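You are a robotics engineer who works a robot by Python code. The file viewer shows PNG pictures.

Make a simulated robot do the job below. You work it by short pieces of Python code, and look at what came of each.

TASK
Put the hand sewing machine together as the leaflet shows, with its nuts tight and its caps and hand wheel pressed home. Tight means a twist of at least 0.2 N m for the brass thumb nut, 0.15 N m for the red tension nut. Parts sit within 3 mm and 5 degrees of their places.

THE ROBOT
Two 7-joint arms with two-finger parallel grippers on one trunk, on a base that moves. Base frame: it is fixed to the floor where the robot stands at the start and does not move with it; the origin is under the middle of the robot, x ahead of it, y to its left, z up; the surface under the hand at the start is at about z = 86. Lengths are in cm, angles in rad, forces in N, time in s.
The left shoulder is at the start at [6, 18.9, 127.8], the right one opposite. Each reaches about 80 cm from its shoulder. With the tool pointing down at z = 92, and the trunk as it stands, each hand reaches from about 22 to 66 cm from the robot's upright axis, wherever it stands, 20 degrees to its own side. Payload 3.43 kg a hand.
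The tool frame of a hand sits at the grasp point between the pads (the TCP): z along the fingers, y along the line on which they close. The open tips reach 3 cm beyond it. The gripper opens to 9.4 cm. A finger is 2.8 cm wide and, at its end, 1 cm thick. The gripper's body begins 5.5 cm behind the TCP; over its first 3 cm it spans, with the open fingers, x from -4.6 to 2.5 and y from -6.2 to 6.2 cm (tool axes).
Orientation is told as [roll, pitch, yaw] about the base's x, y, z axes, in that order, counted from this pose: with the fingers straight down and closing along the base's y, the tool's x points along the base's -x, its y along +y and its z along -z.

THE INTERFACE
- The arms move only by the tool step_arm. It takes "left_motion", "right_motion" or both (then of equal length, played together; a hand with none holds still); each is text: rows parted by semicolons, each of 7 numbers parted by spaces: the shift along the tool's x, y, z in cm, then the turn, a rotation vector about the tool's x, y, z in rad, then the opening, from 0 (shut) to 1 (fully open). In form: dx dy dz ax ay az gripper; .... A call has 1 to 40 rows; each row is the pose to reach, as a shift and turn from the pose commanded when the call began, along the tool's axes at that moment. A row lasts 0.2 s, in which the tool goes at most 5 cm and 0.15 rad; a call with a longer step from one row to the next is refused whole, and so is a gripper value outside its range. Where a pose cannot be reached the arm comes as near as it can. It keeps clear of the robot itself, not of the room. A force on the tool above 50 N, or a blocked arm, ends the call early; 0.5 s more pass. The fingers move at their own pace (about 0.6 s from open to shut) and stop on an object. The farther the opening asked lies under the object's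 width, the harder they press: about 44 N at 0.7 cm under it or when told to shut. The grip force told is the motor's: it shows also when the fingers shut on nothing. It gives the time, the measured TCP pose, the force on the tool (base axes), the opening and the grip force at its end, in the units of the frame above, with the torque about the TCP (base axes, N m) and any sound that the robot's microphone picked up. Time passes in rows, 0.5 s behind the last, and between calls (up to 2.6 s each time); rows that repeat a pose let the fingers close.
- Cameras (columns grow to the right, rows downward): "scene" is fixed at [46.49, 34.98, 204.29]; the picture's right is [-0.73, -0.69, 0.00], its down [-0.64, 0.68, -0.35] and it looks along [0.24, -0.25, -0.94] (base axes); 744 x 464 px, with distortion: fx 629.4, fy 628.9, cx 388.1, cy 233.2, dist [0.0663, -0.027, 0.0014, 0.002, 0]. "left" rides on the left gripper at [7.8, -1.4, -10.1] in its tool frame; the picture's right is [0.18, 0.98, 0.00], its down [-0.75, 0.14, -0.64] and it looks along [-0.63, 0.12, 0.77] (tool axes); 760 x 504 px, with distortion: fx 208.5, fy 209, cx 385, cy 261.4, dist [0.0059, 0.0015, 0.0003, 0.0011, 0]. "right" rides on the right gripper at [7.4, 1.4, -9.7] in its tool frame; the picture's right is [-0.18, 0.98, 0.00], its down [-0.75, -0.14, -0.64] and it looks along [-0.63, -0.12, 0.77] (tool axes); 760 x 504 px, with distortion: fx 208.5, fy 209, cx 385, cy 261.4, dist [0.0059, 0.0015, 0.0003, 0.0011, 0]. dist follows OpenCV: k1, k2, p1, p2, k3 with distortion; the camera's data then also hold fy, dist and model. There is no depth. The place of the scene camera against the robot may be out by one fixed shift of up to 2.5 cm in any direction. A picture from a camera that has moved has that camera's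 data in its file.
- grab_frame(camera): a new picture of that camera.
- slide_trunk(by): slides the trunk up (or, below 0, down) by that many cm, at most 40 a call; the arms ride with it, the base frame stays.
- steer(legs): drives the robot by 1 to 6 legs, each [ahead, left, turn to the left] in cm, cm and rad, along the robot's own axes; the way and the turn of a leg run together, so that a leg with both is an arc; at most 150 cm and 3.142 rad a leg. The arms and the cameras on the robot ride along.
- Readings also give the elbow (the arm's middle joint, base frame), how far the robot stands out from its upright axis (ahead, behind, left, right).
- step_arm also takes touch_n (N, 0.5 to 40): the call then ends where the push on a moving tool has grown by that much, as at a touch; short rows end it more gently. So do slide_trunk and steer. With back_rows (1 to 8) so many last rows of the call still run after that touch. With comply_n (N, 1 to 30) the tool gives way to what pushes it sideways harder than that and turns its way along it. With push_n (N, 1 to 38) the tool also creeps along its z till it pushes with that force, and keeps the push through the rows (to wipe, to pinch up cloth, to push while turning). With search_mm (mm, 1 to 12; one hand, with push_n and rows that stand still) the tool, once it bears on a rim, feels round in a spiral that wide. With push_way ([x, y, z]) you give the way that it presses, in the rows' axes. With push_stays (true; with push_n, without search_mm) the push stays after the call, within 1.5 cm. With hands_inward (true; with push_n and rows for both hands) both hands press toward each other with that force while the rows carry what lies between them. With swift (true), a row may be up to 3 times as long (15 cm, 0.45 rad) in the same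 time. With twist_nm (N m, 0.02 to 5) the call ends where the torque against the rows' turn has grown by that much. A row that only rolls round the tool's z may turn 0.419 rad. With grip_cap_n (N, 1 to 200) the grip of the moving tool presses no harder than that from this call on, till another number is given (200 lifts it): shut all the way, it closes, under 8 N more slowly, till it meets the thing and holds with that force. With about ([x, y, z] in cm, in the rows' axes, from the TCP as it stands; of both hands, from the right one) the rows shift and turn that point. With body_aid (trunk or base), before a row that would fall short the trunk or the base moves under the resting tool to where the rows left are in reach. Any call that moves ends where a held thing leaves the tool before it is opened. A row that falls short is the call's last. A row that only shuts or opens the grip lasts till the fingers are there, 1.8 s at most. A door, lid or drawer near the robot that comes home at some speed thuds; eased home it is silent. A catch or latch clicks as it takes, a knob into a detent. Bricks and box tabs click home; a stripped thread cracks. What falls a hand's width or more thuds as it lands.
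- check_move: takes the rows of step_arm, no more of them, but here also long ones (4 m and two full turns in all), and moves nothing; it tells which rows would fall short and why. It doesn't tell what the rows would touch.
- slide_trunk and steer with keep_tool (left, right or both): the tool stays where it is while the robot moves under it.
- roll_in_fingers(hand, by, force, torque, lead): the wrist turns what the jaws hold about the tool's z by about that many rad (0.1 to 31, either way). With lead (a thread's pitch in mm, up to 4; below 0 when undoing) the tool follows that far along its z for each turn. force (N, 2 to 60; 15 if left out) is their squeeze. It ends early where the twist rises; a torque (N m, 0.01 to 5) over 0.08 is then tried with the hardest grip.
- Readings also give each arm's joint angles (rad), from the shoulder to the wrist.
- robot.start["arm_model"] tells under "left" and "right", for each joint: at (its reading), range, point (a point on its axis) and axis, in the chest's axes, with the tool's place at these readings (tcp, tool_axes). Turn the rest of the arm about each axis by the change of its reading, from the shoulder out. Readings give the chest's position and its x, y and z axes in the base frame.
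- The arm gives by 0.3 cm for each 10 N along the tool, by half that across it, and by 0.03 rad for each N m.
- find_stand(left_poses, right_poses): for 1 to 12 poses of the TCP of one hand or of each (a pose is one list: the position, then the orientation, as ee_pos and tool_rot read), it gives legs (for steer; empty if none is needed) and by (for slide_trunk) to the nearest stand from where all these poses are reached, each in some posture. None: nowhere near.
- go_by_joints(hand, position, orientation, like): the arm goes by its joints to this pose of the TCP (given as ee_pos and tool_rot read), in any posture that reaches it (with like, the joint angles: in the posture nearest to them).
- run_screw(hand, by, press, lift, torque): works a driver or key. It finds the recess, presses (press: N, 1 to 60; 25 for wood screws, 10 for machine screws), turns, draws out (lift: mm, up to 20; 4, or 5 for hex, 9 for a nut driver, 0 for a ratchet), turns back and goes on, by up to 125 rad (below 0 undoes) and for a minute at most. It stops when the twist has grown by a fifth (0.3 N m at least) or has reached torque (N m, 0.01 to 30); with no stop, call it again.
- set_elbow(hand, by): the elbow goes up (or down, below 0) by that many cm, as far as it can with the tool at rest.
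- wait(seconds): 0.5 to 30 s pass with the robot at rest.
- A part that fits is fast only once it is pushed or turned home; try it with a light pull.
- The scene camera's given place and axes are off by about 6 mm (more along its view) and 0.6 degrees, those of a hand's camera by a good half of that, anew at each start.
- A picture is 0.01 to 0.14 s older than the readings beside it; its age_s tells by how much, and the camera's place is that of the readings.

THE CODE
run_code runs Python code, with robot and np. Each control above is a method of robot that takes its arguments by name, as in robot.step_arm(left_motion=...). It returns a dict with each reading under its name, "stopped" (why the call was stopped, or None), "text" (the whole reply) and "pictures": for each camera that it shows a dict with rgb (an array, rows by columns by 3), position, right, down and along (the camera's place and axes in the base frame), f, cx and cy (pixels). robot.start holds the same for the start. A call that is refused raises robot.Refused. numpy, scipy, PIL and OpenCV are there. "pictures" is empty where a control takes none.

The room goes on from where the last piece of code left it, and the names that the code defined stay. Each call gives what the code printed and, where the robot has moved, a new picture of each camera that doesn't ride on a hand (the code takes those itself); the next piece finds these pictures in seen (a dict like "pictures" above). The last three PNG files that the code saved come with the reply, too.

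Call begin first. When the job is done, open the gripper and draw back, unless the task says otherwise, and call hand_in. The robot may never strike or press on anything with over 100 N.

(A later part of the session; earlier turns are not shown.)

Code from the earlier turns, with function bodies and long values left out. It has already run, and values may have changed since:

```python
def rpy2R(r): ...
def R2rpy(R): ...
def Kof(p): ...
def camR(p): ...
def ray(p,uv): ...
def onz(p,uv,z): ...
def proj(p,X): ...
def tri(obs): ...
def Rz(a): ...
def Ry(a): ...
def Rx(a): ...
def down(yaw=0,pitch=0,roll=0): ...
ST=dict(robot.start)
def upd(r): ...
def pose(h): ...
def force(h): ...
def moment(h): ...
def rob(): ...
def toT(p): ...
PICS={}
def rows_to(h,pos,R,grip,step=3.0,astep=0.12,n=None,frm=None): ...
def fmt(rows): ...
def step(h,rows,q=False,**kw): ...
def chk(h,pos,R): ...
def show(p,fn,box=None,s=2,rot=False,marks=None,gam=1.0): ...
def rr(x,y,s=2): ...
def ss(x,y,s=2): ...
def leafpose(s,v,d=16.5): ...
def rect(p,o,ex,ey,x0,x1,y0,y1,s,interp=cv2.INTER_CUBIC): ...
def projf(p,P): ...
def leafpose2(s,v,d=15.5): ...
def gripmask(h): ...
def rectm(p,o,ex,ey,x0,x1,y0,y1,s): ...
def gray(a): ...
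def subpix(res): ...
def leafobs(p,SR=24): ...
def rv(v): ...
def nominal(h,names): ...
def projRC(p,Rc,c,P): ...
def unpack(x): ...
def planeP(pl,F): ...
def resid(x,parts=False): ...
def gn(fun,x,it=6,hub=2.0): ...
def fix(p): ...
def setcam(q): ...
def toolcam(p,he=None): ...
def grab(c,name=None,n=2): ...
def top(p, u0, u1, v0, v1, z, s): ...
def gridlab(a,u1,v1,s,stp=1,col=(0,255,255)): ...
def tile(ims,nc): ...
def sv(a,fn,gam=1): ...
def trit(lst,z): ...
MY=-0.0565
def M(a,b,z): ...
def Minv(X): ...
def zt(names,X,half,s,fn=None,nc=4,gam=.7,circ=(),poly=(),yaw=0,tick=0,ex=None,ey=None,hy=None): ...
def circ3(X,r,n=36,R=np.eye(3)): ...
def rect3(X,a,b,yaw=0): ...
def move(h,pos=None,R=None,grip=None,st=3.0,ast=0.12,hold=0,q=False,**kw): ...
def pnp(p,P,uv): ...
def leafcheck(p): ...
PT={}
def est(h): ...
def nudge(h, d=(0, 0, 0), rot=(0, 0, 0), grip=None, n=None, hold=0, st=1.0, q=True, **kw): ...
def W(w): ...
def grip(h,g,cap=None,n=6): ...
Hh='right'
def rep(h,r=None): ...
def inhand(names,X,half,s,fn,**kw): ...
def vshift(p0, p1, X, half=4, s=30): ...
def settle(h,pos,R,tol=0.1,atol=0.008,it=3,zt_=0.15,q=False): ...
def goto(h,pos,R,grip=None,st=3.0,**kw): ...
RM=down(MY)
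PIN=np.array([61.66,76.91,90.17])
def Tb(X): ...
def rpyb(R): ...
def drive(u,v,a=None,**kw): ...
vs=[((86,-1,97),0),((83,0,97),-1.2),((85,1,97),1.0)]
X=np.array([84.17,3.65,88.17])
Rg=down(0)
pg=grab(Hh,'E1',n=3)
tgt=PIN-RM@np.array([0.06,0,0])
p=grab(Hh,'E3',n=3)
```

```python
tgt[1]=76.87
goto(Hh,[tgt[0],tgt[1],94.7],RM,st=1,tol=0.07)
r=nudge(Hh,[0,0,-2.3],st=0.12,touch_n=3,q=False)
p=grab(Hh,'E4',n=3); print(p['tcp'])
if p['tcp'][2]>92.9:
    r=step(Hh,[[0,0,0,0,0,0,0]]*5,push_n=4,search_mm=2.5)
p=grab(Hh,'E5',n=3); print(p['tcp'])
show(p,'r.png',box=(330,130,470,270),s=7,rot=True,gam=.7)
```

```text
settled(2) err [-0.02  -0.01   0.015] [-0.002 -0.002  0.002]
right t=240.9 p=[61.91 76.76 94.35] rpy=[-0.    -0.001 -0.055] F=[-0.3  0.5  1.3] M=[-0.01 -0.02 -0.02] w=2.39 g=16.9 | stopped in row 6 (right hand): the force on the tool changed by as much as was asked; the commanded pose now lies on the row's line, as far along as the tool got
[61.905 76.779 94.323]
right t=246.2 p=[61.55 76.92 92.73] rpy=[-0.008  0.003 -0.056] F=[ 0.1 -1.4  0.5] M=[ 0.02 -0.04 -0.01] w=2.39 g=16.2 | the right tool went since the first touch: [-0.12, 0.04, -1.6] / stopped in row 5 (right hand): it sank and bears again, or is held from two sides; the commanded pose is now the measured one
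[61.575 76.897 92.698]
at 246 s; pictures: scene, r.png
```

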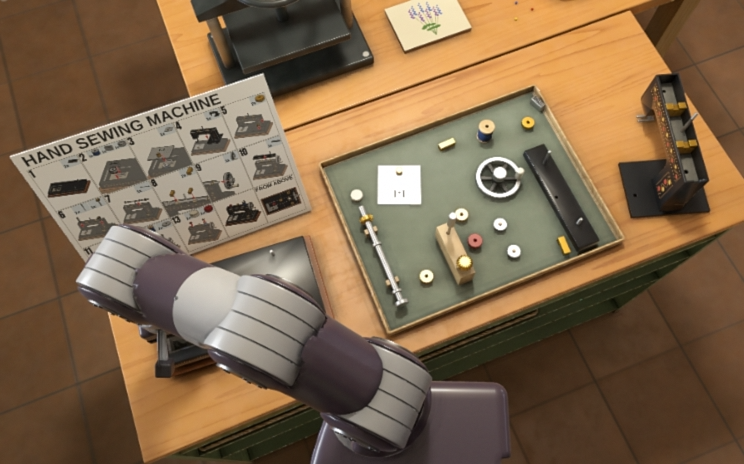

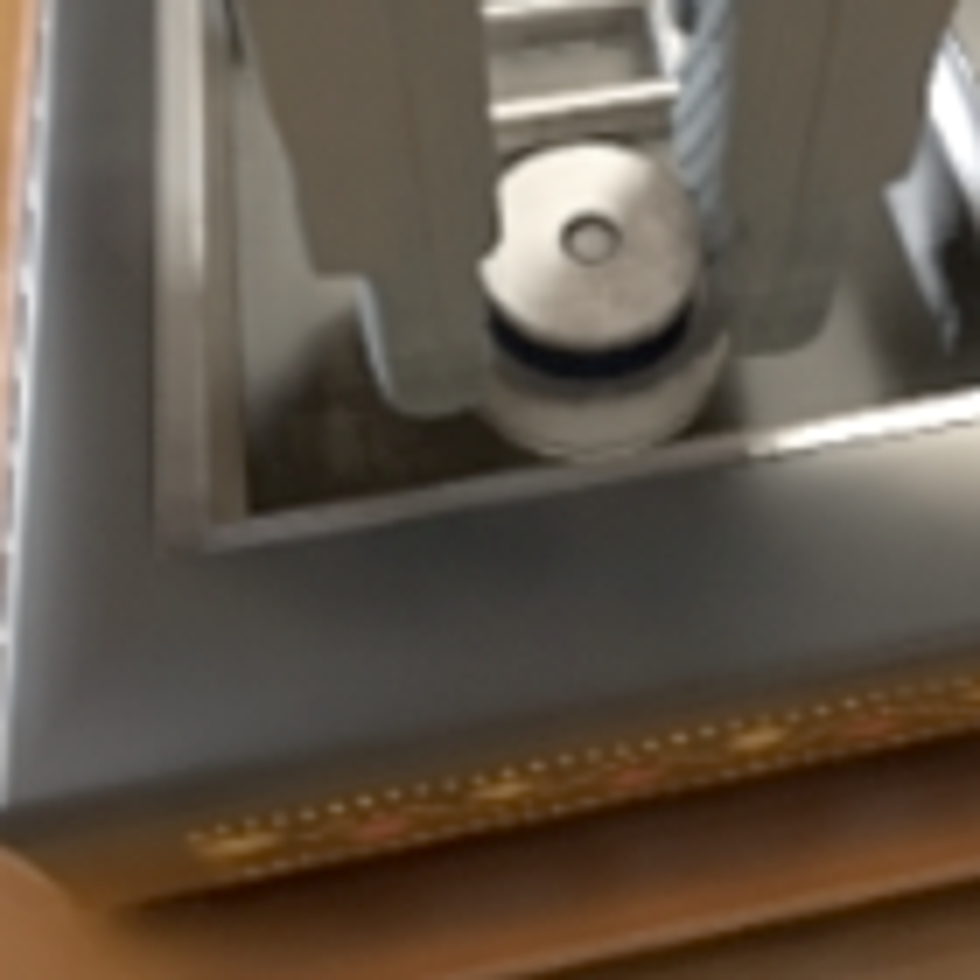

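```python
grip(Hh,W(3.4),n=4)
nudge(Hh,[0,0,4],q=False)
move(Hh,[66,77,97],RM,q=True,grip=1.0,hold=2)
p=grab(Hh,'E6',n=3)
zt(['E6'],M(-1.5,17.5,89.0),5,80,'a.png',yaw=MY,tick=1,poly=[circ3([61.66,76.88,90.45],1.22),rect3(M(0.48,17.52,89),1.3,3.2,MY)])
move(Hh,[62,66,109],down(0),q=True)
drive(15.2,4)
rep(Hh)
YD=0.346-np.pi/2
Rg=down(YD)
DOG=np.array([83.22,-2.87,88.15])
tg=DOG+Rg@np.array([1.3,0,0])
move(Hh,[tg[0],tg[1],104],Rg,grip=W(3.6),q=True)
goto(Hh,[tg[0],tg[1],92.5],Rg,st=2)
p=grab(Hh,'F0',n=3)
def fingers(p,w,z=3.0,dz=0):
    out=[]
    for s in(1,-1):
        P=[p['tcp']+p['R']@np.array([x,s*y,z]) for x,y in((1.4,w/2),(1.4,w/2+.95),(-1.4,w/2+.95),(-1.4,w/2))]
        out.append([a+np.array([0,0,dz]) for a in P])
    return out
zt(['F0','D2'],DOG,4.5,80,'b.png',tick=1,poly=fingers(p,3.6,dz=88.15-(p['tcp'][2]-3))+[rect3(DOG,3,1.1,.346)])
```

```text
right t=247.4 p=[61.6  76.95 92.7 ] rpy=[-0.01   0.003 -0.056] F=[-0.5 -0.1 -0.7] M=[-0.01  0.02  0.01] w=3.4 g=0.1
right t=248.6 p=[61.67 77.05 96.75] rpy=[-0.008  0.001 -0.056] F=[ 0.3 -0.9 -0.2] M=[ 0.01  0.   -0.01] w=3.4 g=0.0
robot [15.226  3.827  1.177] None [36.3, 26.3, 30.6, 43.6]
right t=255.8 p=[ 62.39  17.07 108.94] rpy=[ 0.    -0.004 -0.007] F=[0.7 0.4 0.2] M=[-0.03 -0.    0.  ] w=9.4 g=0.0
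settled(1) err [ 0.001 -0.07  -0.027] [-0.004 -0.002  0.004]
at 261 s; pictures: scene, a.png, b.png
```

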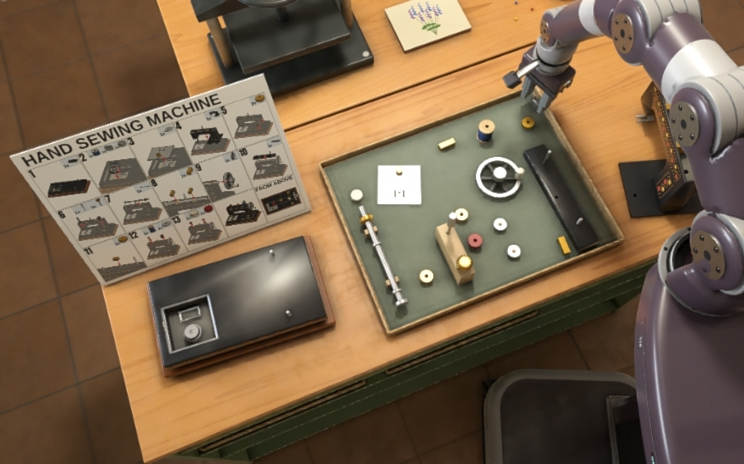

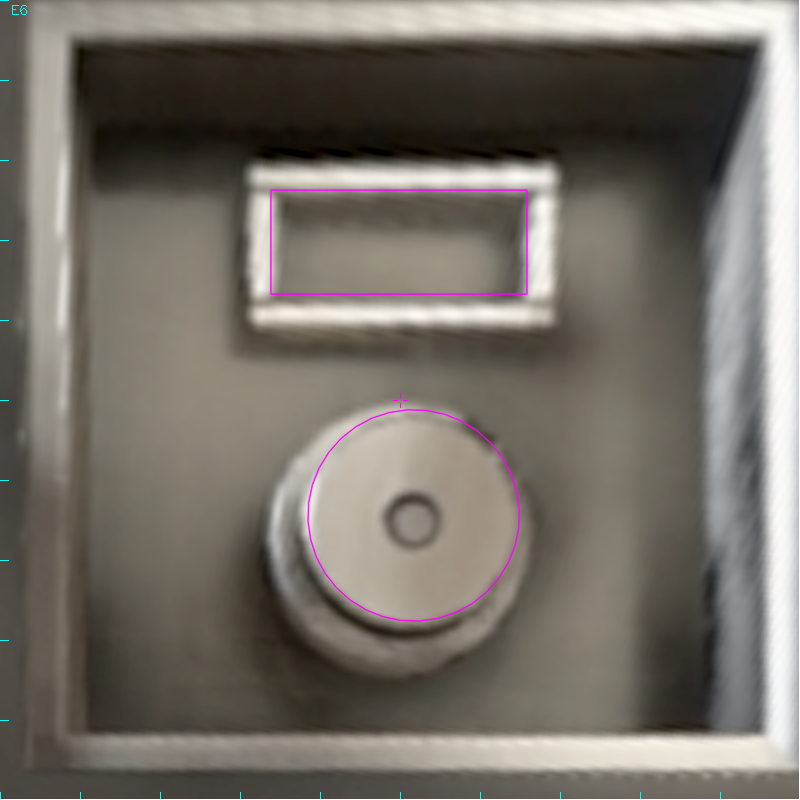

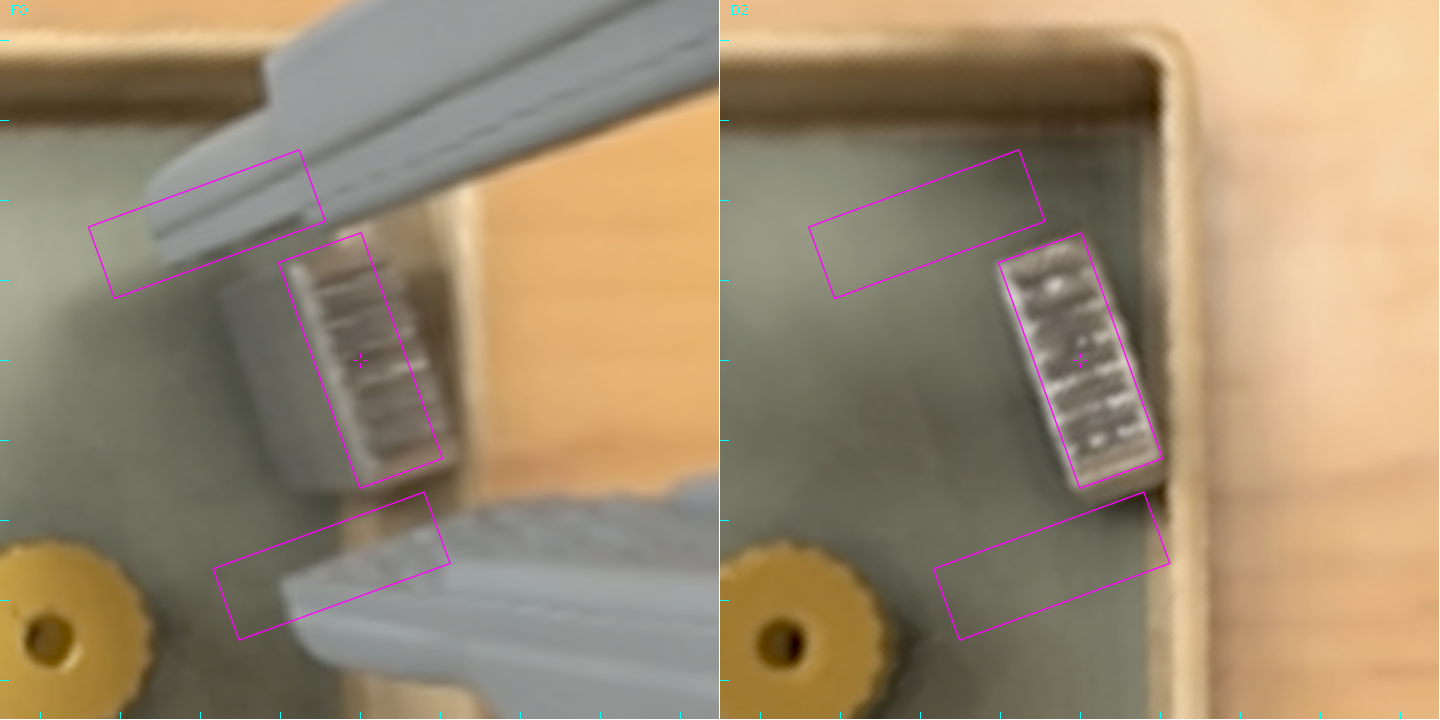

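```python
tg=DOG+np.array([0.0,-0.03,0])+Rg@np.array([1.42,0,0])+0.05*np.array([.94,.34,0])
grip(Hh,W(4.0),n=2); grip(Hh,W(3.55),n=3)
goto(Hh,[tg[0],tg[1],91.7],Rg,st=0.5,tol=0.07)
r=nudge(Hh,[0,0,-1.4],st=0.12,touch_n=2.5,hold=1,q=False)
p=grab(Hh,'F1',n=3); print(p['tcp']-tg)
zt(['F1'],DOG,3.5,120,'b.png',tick=1,poly=fingers(p,3.55)+[rect3(DOG,3,1.1,.346)])
```

```text
right t=261.5 p=[82.76 -1.68 92.59] rpy=[-0.007  0.002 -1.221] F=[ 0.3  0.1 -0.2] M=[ 0.   -0.03 -0.02] w=4.03 g=0.1
right t=262.5 p=[82.82 -1.69 92.54] rpy=[-0.008  0.001 -1.23 ] F=[-0.6  0.5 -0.8] M=[ 0.   -0.01 -0.02] w=3.59 g=0.0
settled(0) err [ 0.067 -0.02  -0.145] [ 0.005 -0.002  0.004]
right t=266.2 p=[82.87 -1.36 90.21] rpy=[ 0.005  0.005 -1.22 ] F=[ 0.8 -0.4 -0.5] M=[ 0.02  0.01 -0.04] w=3.59 g=0.0
[0.169 0.14  2.038]
at 266 s; pictures: scene, b.png
```

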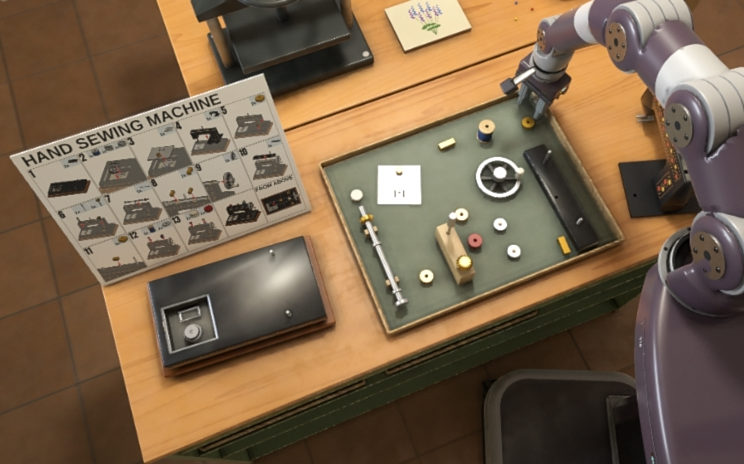

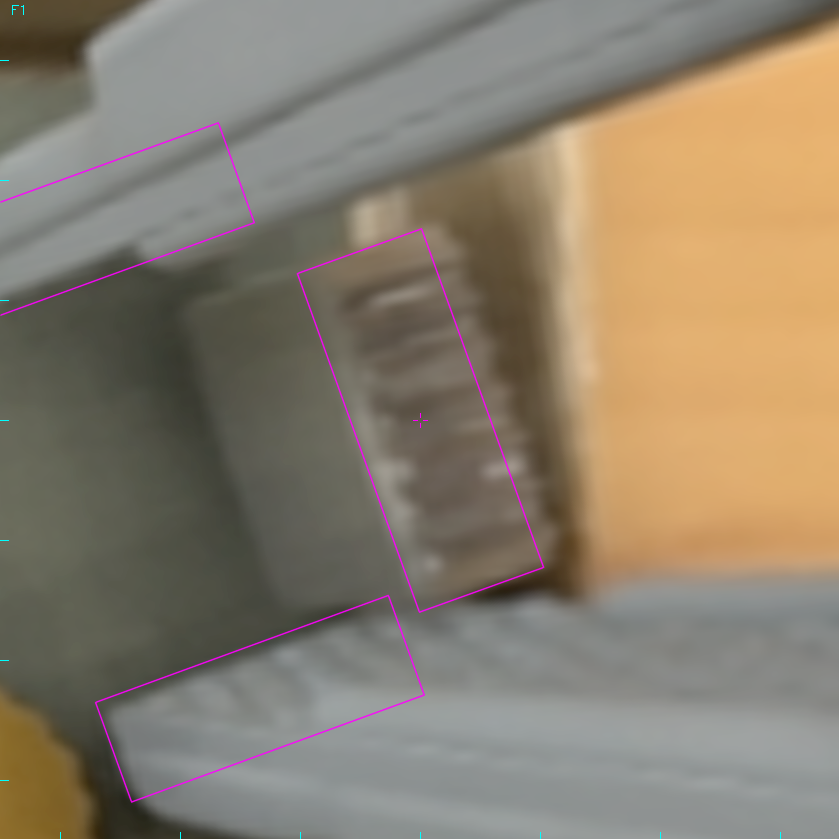

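```python
r=nudge(Hh,Rg@np.array([-0.22,0,0]),st=0.05,touch_n=2,hold=2,q=False)
grip(Hh,0,cap=20,n=8)
pg=grab(Hh,'F2',n=3); print(pg['tcp'])
nudge(Hh,[0,0.1,0.1]); nudge(Hh,[0,0.2,4],q=False)
p=grab(Hh,'F3',n=3)
inhand(['F2','F3'],[-1.3,0,pg['tcp'][2]-88.15],3,100,'a.png',tick=.5,poly=[rect3([-1.3,0,pg['tcp'][2]-88.15],1.15,3)])
show(p,'r.png',box=(340,150,460,270),s=7,rot=True,gam=.7)
```

```text
right t=267.8 p=[82.97 -1.6  90.24] rpy=[ 0.005  0.005 -1.22 ] F=[ 0.2  0.2 -0.1] M=[0.04 0.02 0.  ] w=3.59 g=0.1
right t=270.0 p=[82.99 -1.58 90.29] rpy=[ 0.005  0.003 -1.22 ] F=[0.7 0.4 2.5] M=[-0.   -0.04  0.  ] w=2.89 g=17.2
[82.884 -1.619 90.232]
right t=272.1 p=[82.86 -1.14 94.35] rpy=[ 0.004  0.005 -1.22 ] F=[ 0.3  0.4 -0.4] M=[-0.01  0.    0.02] w=2.89 g=17.0
at 272 s; pictures: scene, a.png, r.png
```

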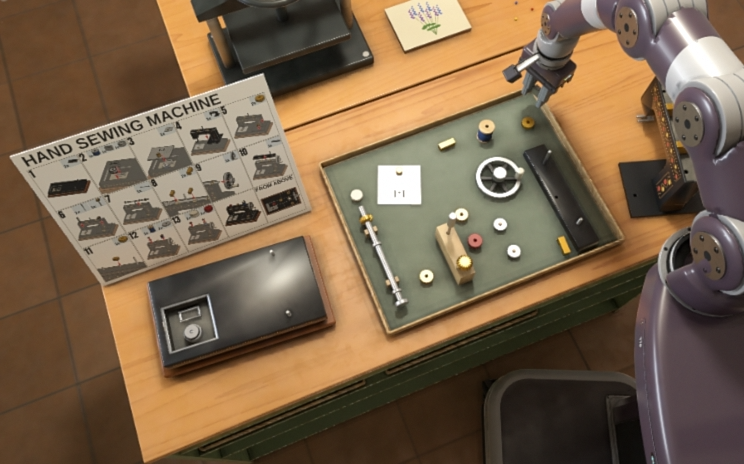

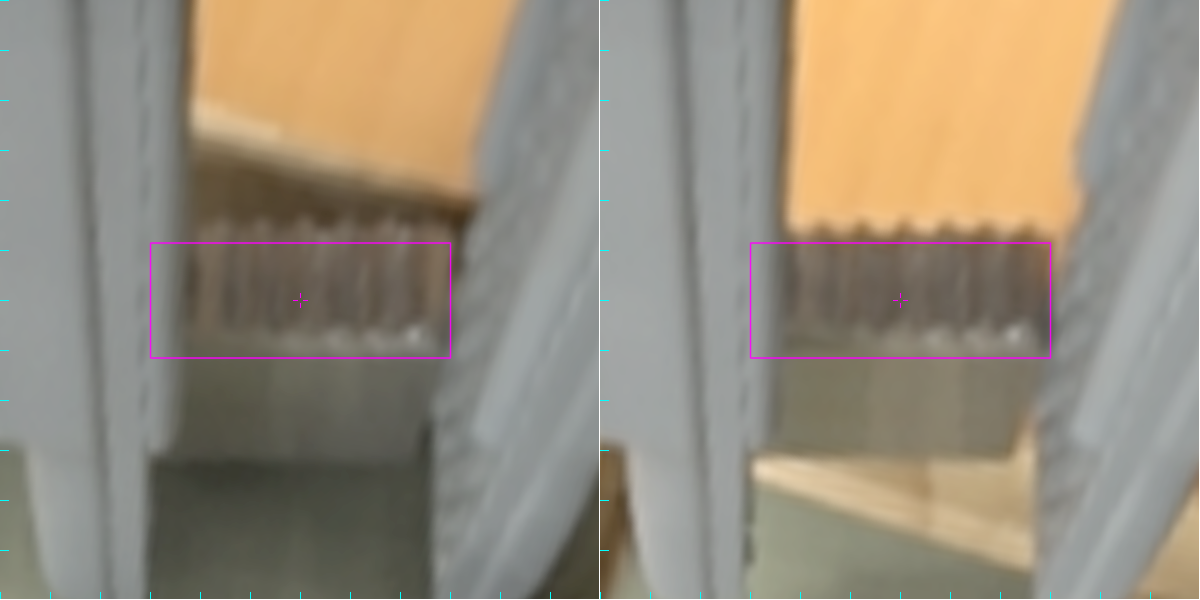

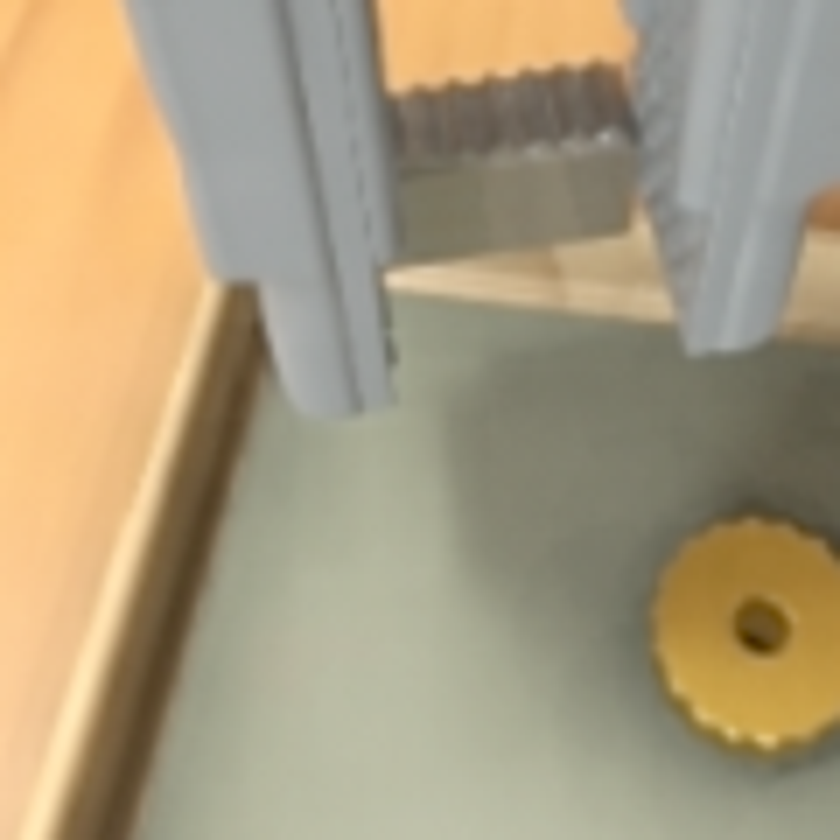

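```python
move(Hh,[82,2,107],q=True); move(Hh,[66,18,109],down(-0.3),q=True)
drive(15.2,52)
SL=M(0.46,17.49,89.0)
tgt=SL-RM@np.array([-1.39,0,0])
move(Hh,[tgt[0],tgt[1],106],RM,q=True)
goto(Hh,[tgt[0],tgt[1],96.5],RM)
p=grab(Hh,'F4',n=3)
zt(['F4'],SL,3,120,'a.png',tick=.5,yaw=MY,poly=[rect3(SL,2.03,3.85,MY)])
inhand(['F3','F4'],[-1.3,0,2.08],3,100,'b.png',tick=.5)
```

```text
robot [15.408 52.207  1.174] None [37.8, 25.0, 30.6, 46.7]
settled(2) err [ 0.029 -0.007 -0.033] [ 0.001 -0.     0.003]
at 284 s; pictures: scene, a.png, b.png
```

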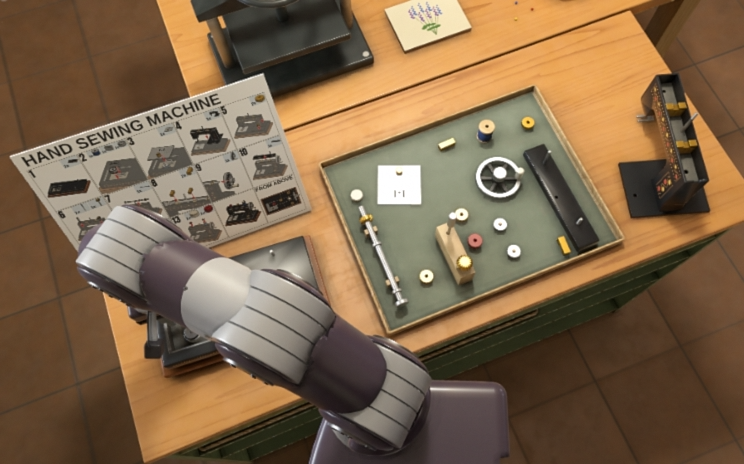

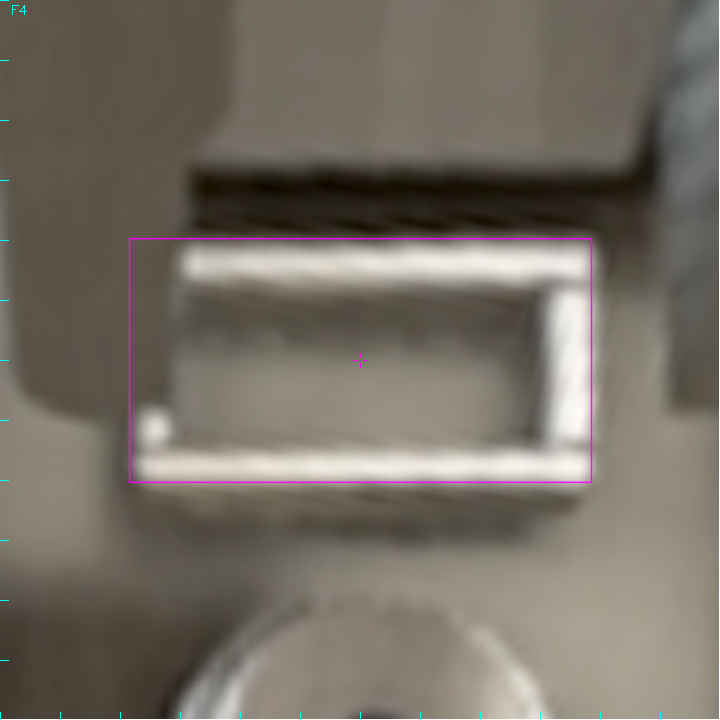

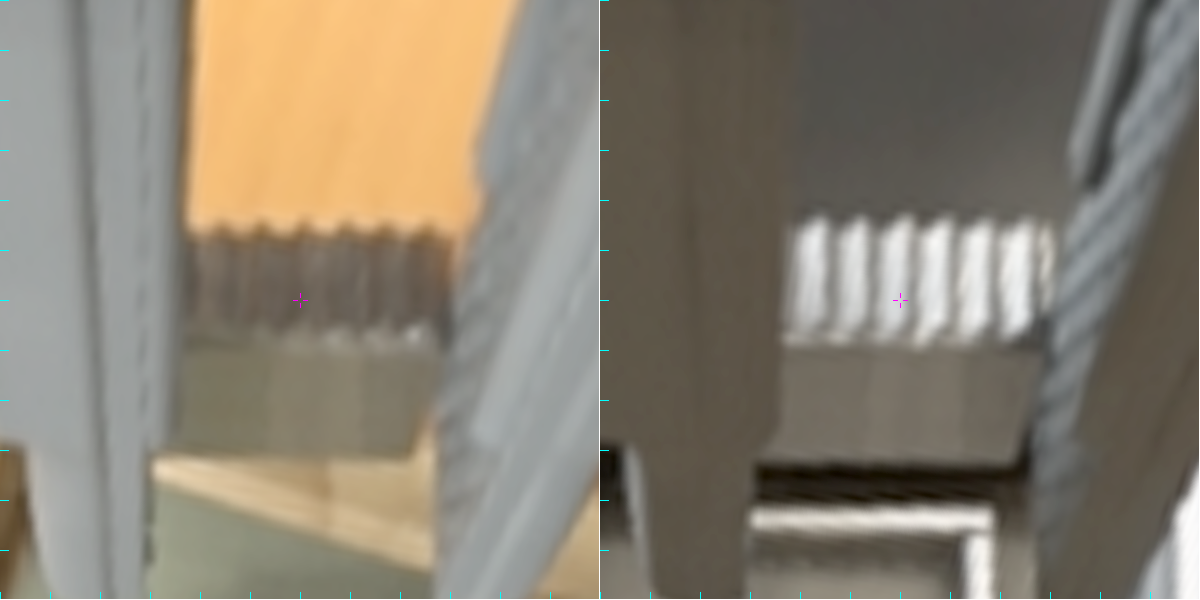

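```python
SL=M(0.44,17.47,89.0); tgt=SL-RM@np.array([-1.42,0,0])
goto(Hh,[tgt[0],tgt[1],93.4],RM,st=1,tol=0.07)
r=nudge(Hh,[0,0,-1.6],st=0.1,touch_n=2.5,q=False)
p=grab(Hh,'F5',n=3); print(p['tcp']-tgt,p['tcp'])
zt(['F5'],SL,3,120,'a.png',tick=.5,yaw=MY,poly=[rect3(SL,2.03,3.85,MY)])
```

```text
settled(2) err [ 0.013  0.035 -0.043] [-0.001  0.003  0.002]
right t=288.4 p=[63.89 76.82 92.88] rpy=[-0.002  0.003 -0.055] F=[0.9 0.1 1. ] M=[-0.01 -0.04 -0.03] w=2.89 g=16.8 | stopped in row 8 (right hand): the force on the tool changed by as much as was asked; the commanded pose now lies on the row's line, as far along as the tool got
[-0.051  0.149  3.79 ] [63.877 76.866 92.79 ]
at 288 s; pictures: scene, a.png
```

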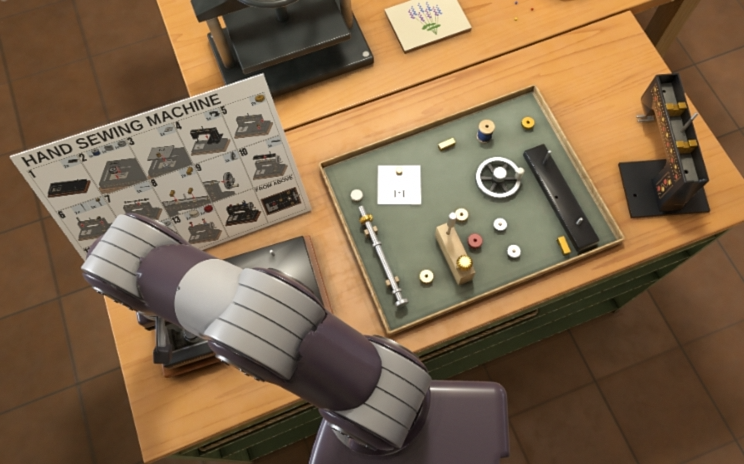

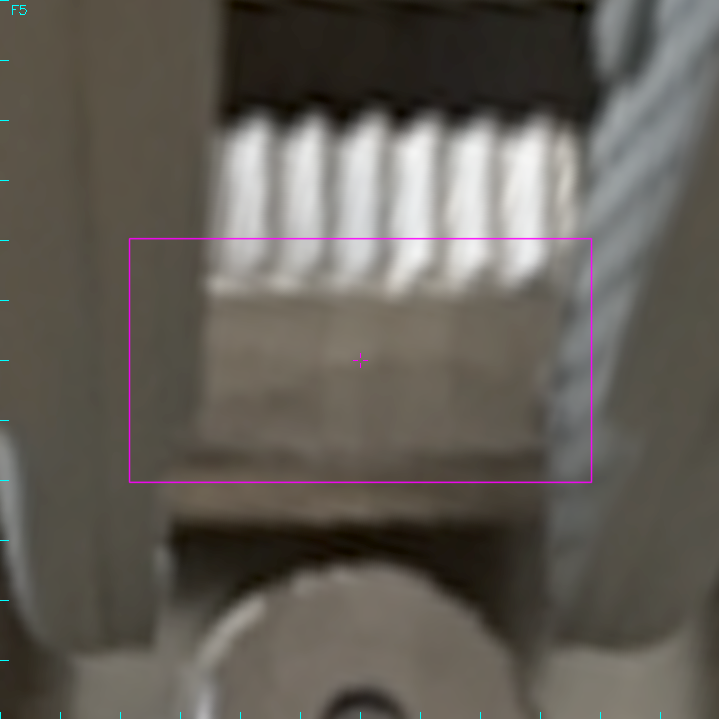

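```python
nudge(Hh,[0.06,-0.13,0.15],hold=2); print(est(Hh)[0]-tgt)
r=nudge(Hh,[0,0,-1.2],st=0.1,touch_n=2.5,q=False)
p=grab(Hh,'F5',n=3); print(p['tcp']-tgt,p['tcp'])
zt(['F5'],SL,3,120,'a.png',tick=.5,yaw=MY,poly=[rect3(SL,2.03,3.85,MY)])
```

```text
[ 0.088 -0.092  3.932]
right t=291.6 p=[63.92 76.76 92.17] rpy=[ 0.     0.    -0.052] F=[ 2.3  0.9 -1.2] M=[ 0.03 -0.08  0.04] w=2.89 g=17.1 | stopped in row 10 (right hand): the force on the tool changed by as much as was asked; the commanded pose now lies on the row's line, as far along as the tool got
[ 0.044 -0.012  3.105] [63.972 76.706 92.105]
at 292 s; pictures: scene, a.png
```

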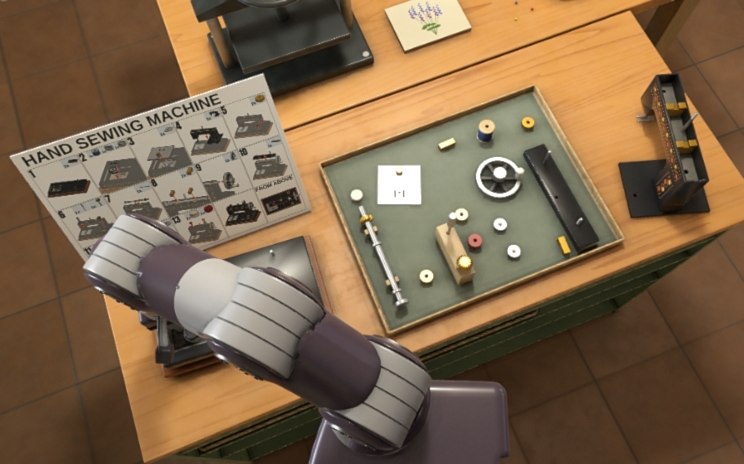

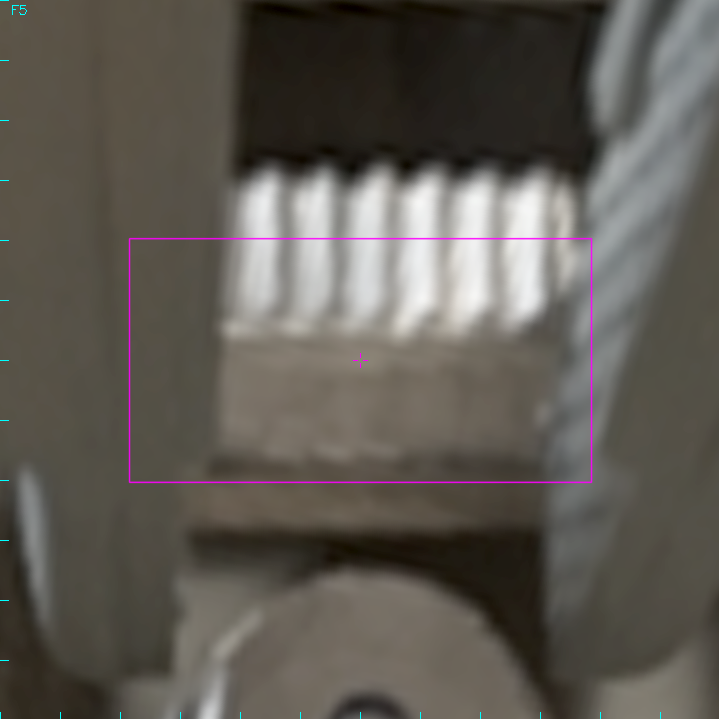

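```python
grip(Hh,W(3.8),n=4)
nudge(Hh,[0,0,4],q=False)
move(Hh,[64,76,97],down(-1.627),q=True,grip=1.0,hold=2)
p=grab(Hh,'F6',n=3)
move(Hh,[67,77,97],RM,q=True,hold=2)
p=grab(Hh,'F7',n=3)
zt(['F6','F7'],M(-1.7,17.5,90.5),5.5,70,'a.png',yaw=MY,tick=1,poly=[circ3([61.66,76.88,90.4],1.22),rect3(M(0.44,17.47,90.2),1.2,3.0,MY)])
move(Hh,[62,60,109],down(0),q=True)
drive(15.2,40)
move(Hh,[78,36,106],down(0),q=True)
for i,(c,y) in enumerate([((82,31,97),0),((78,35,97),1.203)]):
    move(Hh,c,down(y),q=True,hold=2); grab(Hh,f'P{i}',n=3)
zt(['P0','P1'],[76.45,30.8,86.62],6,60,'b.png',yaw=-0.368,tick=1,gam=1.2)
zt(['P0','P1','C1','T4'],PT['knob'],1.5,100,'c.png',yaw=-0.368,tick=.5,circ=[.65],gam=1.2)
```

```text
right t=292.8 p=[63.85 76.58 92.16] rpy=[ 0.     0.    -0.052] F=[-0.4  0.5  0.4] M=[ 0.04 -0.01  0.  ] w=3.8 g=0.1
right t=294.1 p=[63.9  76.81 96.31] rpy=[ 0.     0.    -0.052] F=[-0.   0.8 -0.5] M=[ 0.   -0.03  0.02] w=3.8 g=0.1
robot [14.582 39.814  1.184] None [32.2, 26.1, 30.6, 45.4]
at 310 s; pictures: scene, a.png, b.png, c.png
```

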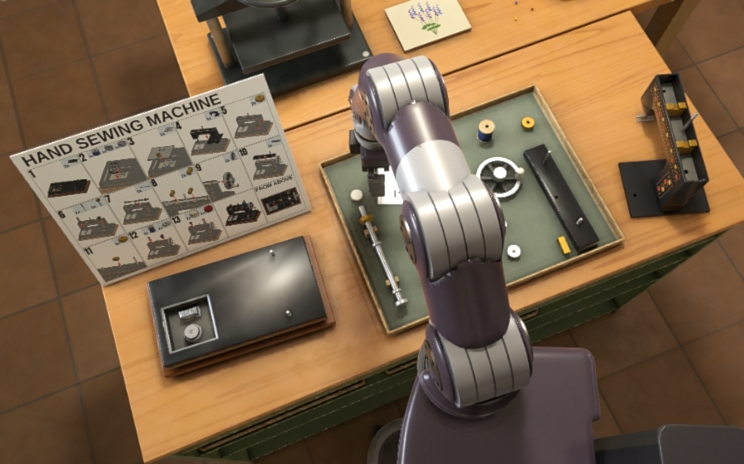

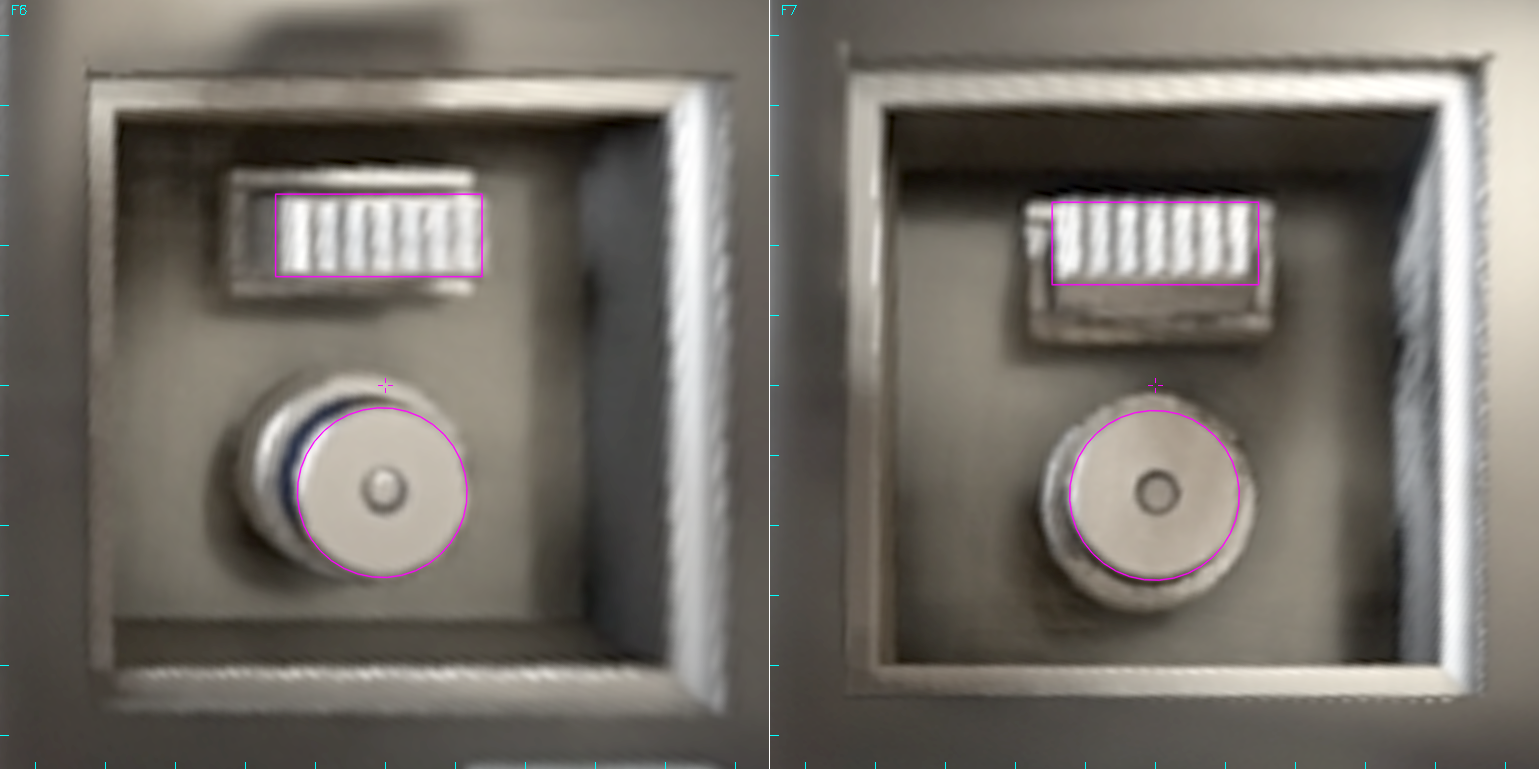

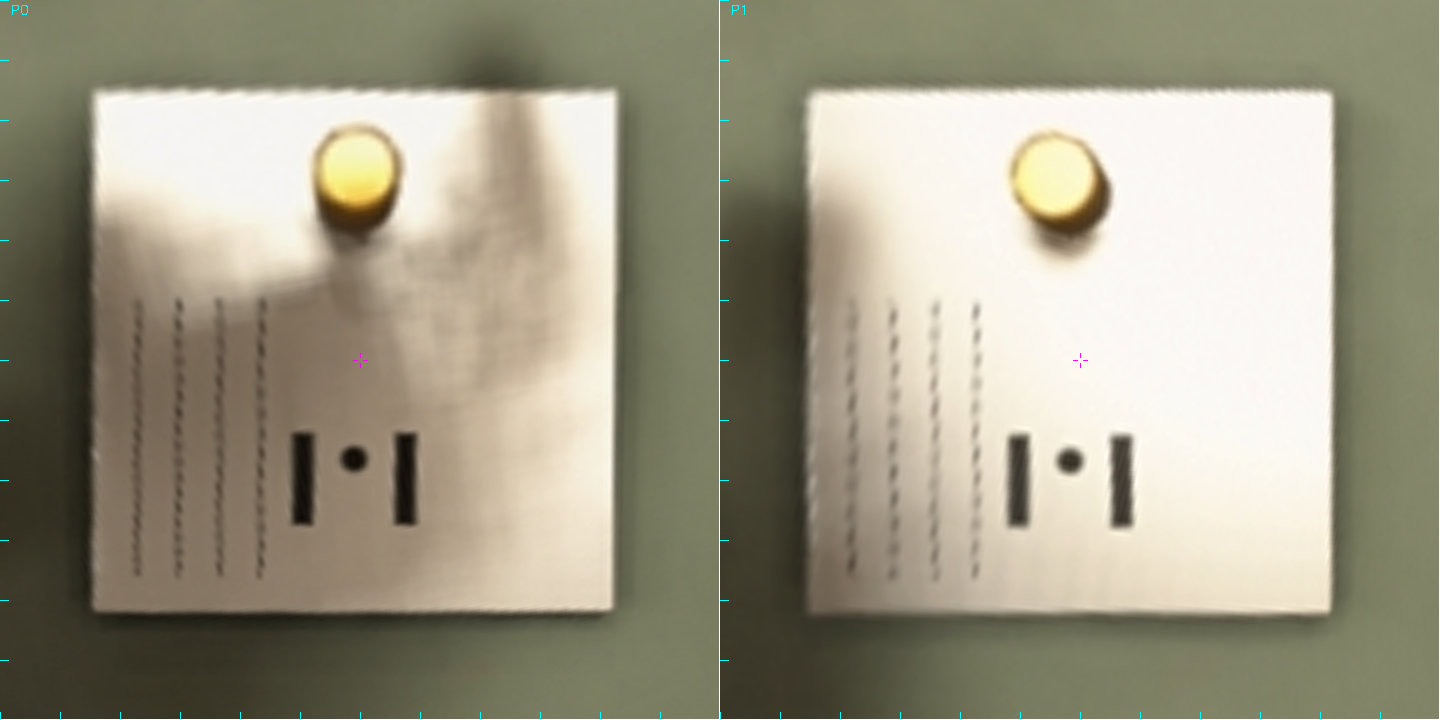

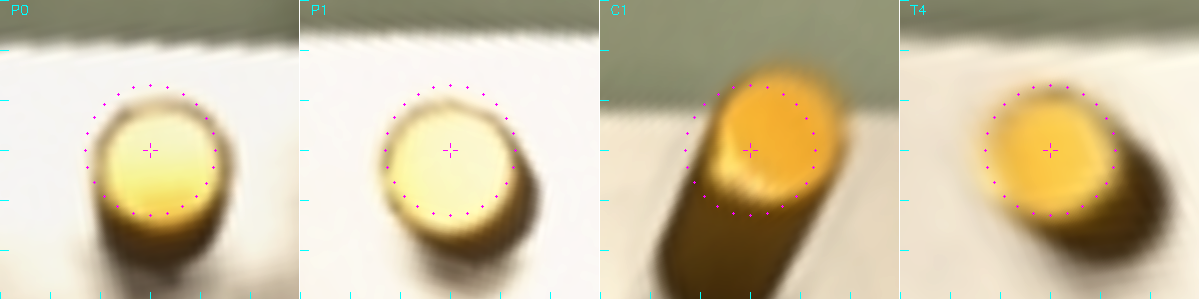

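```python
def ztri(lst,X,half,s,yaw=0,hy=None):
    X=np.array(X,float); ex=Rz(yaw)@np.array([0,-1.,0]); ey=Rz(yaw)@np.array([-1.,0,0]); hy=half if hy is None else hy
    o=[(PICS[k],projf(PICS[k],X+ex*(x/s-half)+ey*(y/s-hy))) for k,x,y in lst]
    P,e=tri(o); return P,np.round(e,1)
KN,e=ztri([('P0',165,165),('P1',149,168),('C1',180,135),('T4',148,150)],PT['knob'],1.5,100,-0.368); print(KN,e)
PC=np.array([76.45,30.8,86.62])+Rz(-0.368)@np.array([0.15,0.12,0]); print(Rz(0.371)@(KN-PC))
Rg=down(-0.371+np.pi/2)
move(Hh,[KN[0],KN[1],94],Rg,grip=W(2.8),q=True)
goto(Hh,[KN[0],KN[1],91.4],Rg,st=1,tol=0.08)
nudge(Hh,[0,0,-1.55],st=0.2,touch_n=3,hold=1,q=False)
grip(Hh,0,cap=45,n=8)
pg=grab(Hh,'P2',n=3); print(pg['tcp'])
nudge(Hh,[0,0,4],q=False)
p=grab(Hh,'P3',n=3)
zp=pg['tcp'][2]-86.62
inhand(['P2','P3'],[0,2.7,zp],6,60,'a.png',tick=1,poly=[rect3([0,2.7,zp],8.67,8.67)],gam=1)
```

```text
[79.071 29.875 88.15 ] [0.5 0.9 0.1 0.7]
[ 2.628 -0.032  1.53 ]
settled(1) err [-0.026 -0.075  0.09 ] [-0.001  0.003  0.003]
right t=315.9 p=[79.17 29.81 90.  ] rpy=[0.004 0.001 1.203] F=[0.1 0.3 0.8] M=[-0.03 -0.01 -0.03] w=2.8 g=0.1
right t=317.9 p=[79.22 29.79 90.05] rpy=[0.004 0.001 1.203] F=[-0.3 -0.5 -0.3] M=[-0.01  0.    0.01] w=1.32 g=43.9
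[79.202 29.71  90.003]
right t=319.1 p=[79.06 29.72 94.01] rpy=[0.002 0.001 1.203] F=[ 0.1 -0.5 -2.7] M=[ 0.04 -0.07  0.  ] w=1.32 g=44.1
at 319 s; pictures: scene, a.png
```

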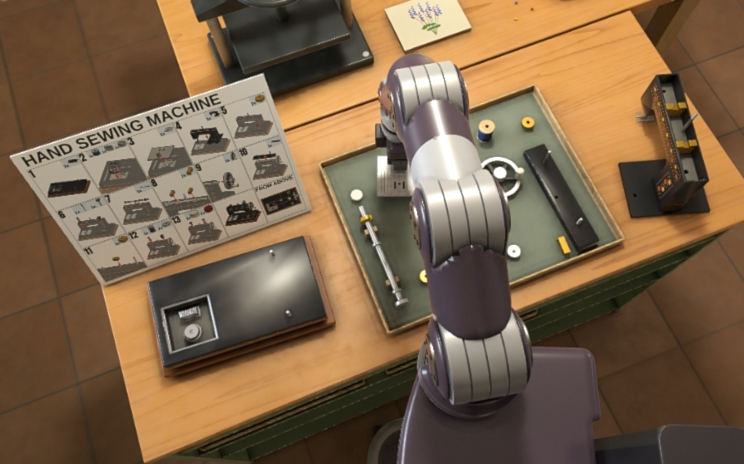

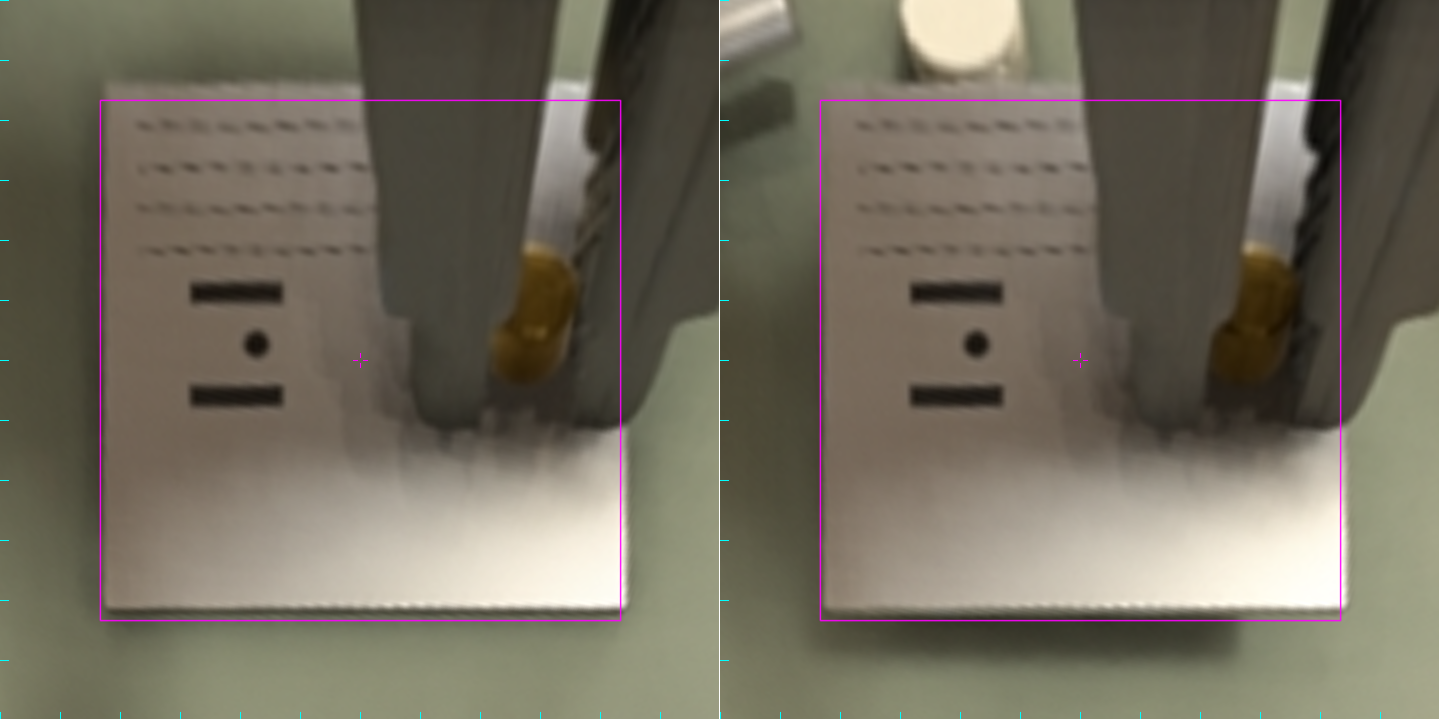

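```python
move(Hh,[76,36,107],q=True); move(Hh,[60,55,107],down(0),q=True)
drive(15.0,56)
RP=down(MY-np.pi/2); WC=M(-1.73,17.43,90.8)
tgt=WC-RP@np.array([-0.21,2.58,0])
move(Hh,[tgt[0],tgt[1],104],RP,q=True)
goto(Hh,[tgt[0],tgt[1],96.0],RP,st=2,tol=0.08)
p=grab(Hh,'P4',n=3)
inhand(['P3','P4'],[0,2.7,zp],6,60,'a.png',tick=1,poly=[rect3([-.21,2.58,3.3],8.67,8.67)],gam=.8)
zt(['P4'],WC,6.5,70,'b.png',yaw=MY,tick=1,poly=[rect3(WC,8.92,8.92,MY)])
print(ST['right_joint angles'])
```

```text
robot [15.572 55.764  1.181] None [36.8, 24.6, 30.7, 40.9]
settled(2) err [-0.01  -0.031 -0.043] [-0.003  0.002  0.003]
[0.44, 0.635, 0.74, 1.567, -0.003, 0.201, 2.367]
at 331 s; pictures: scene, a.png, b.png
```

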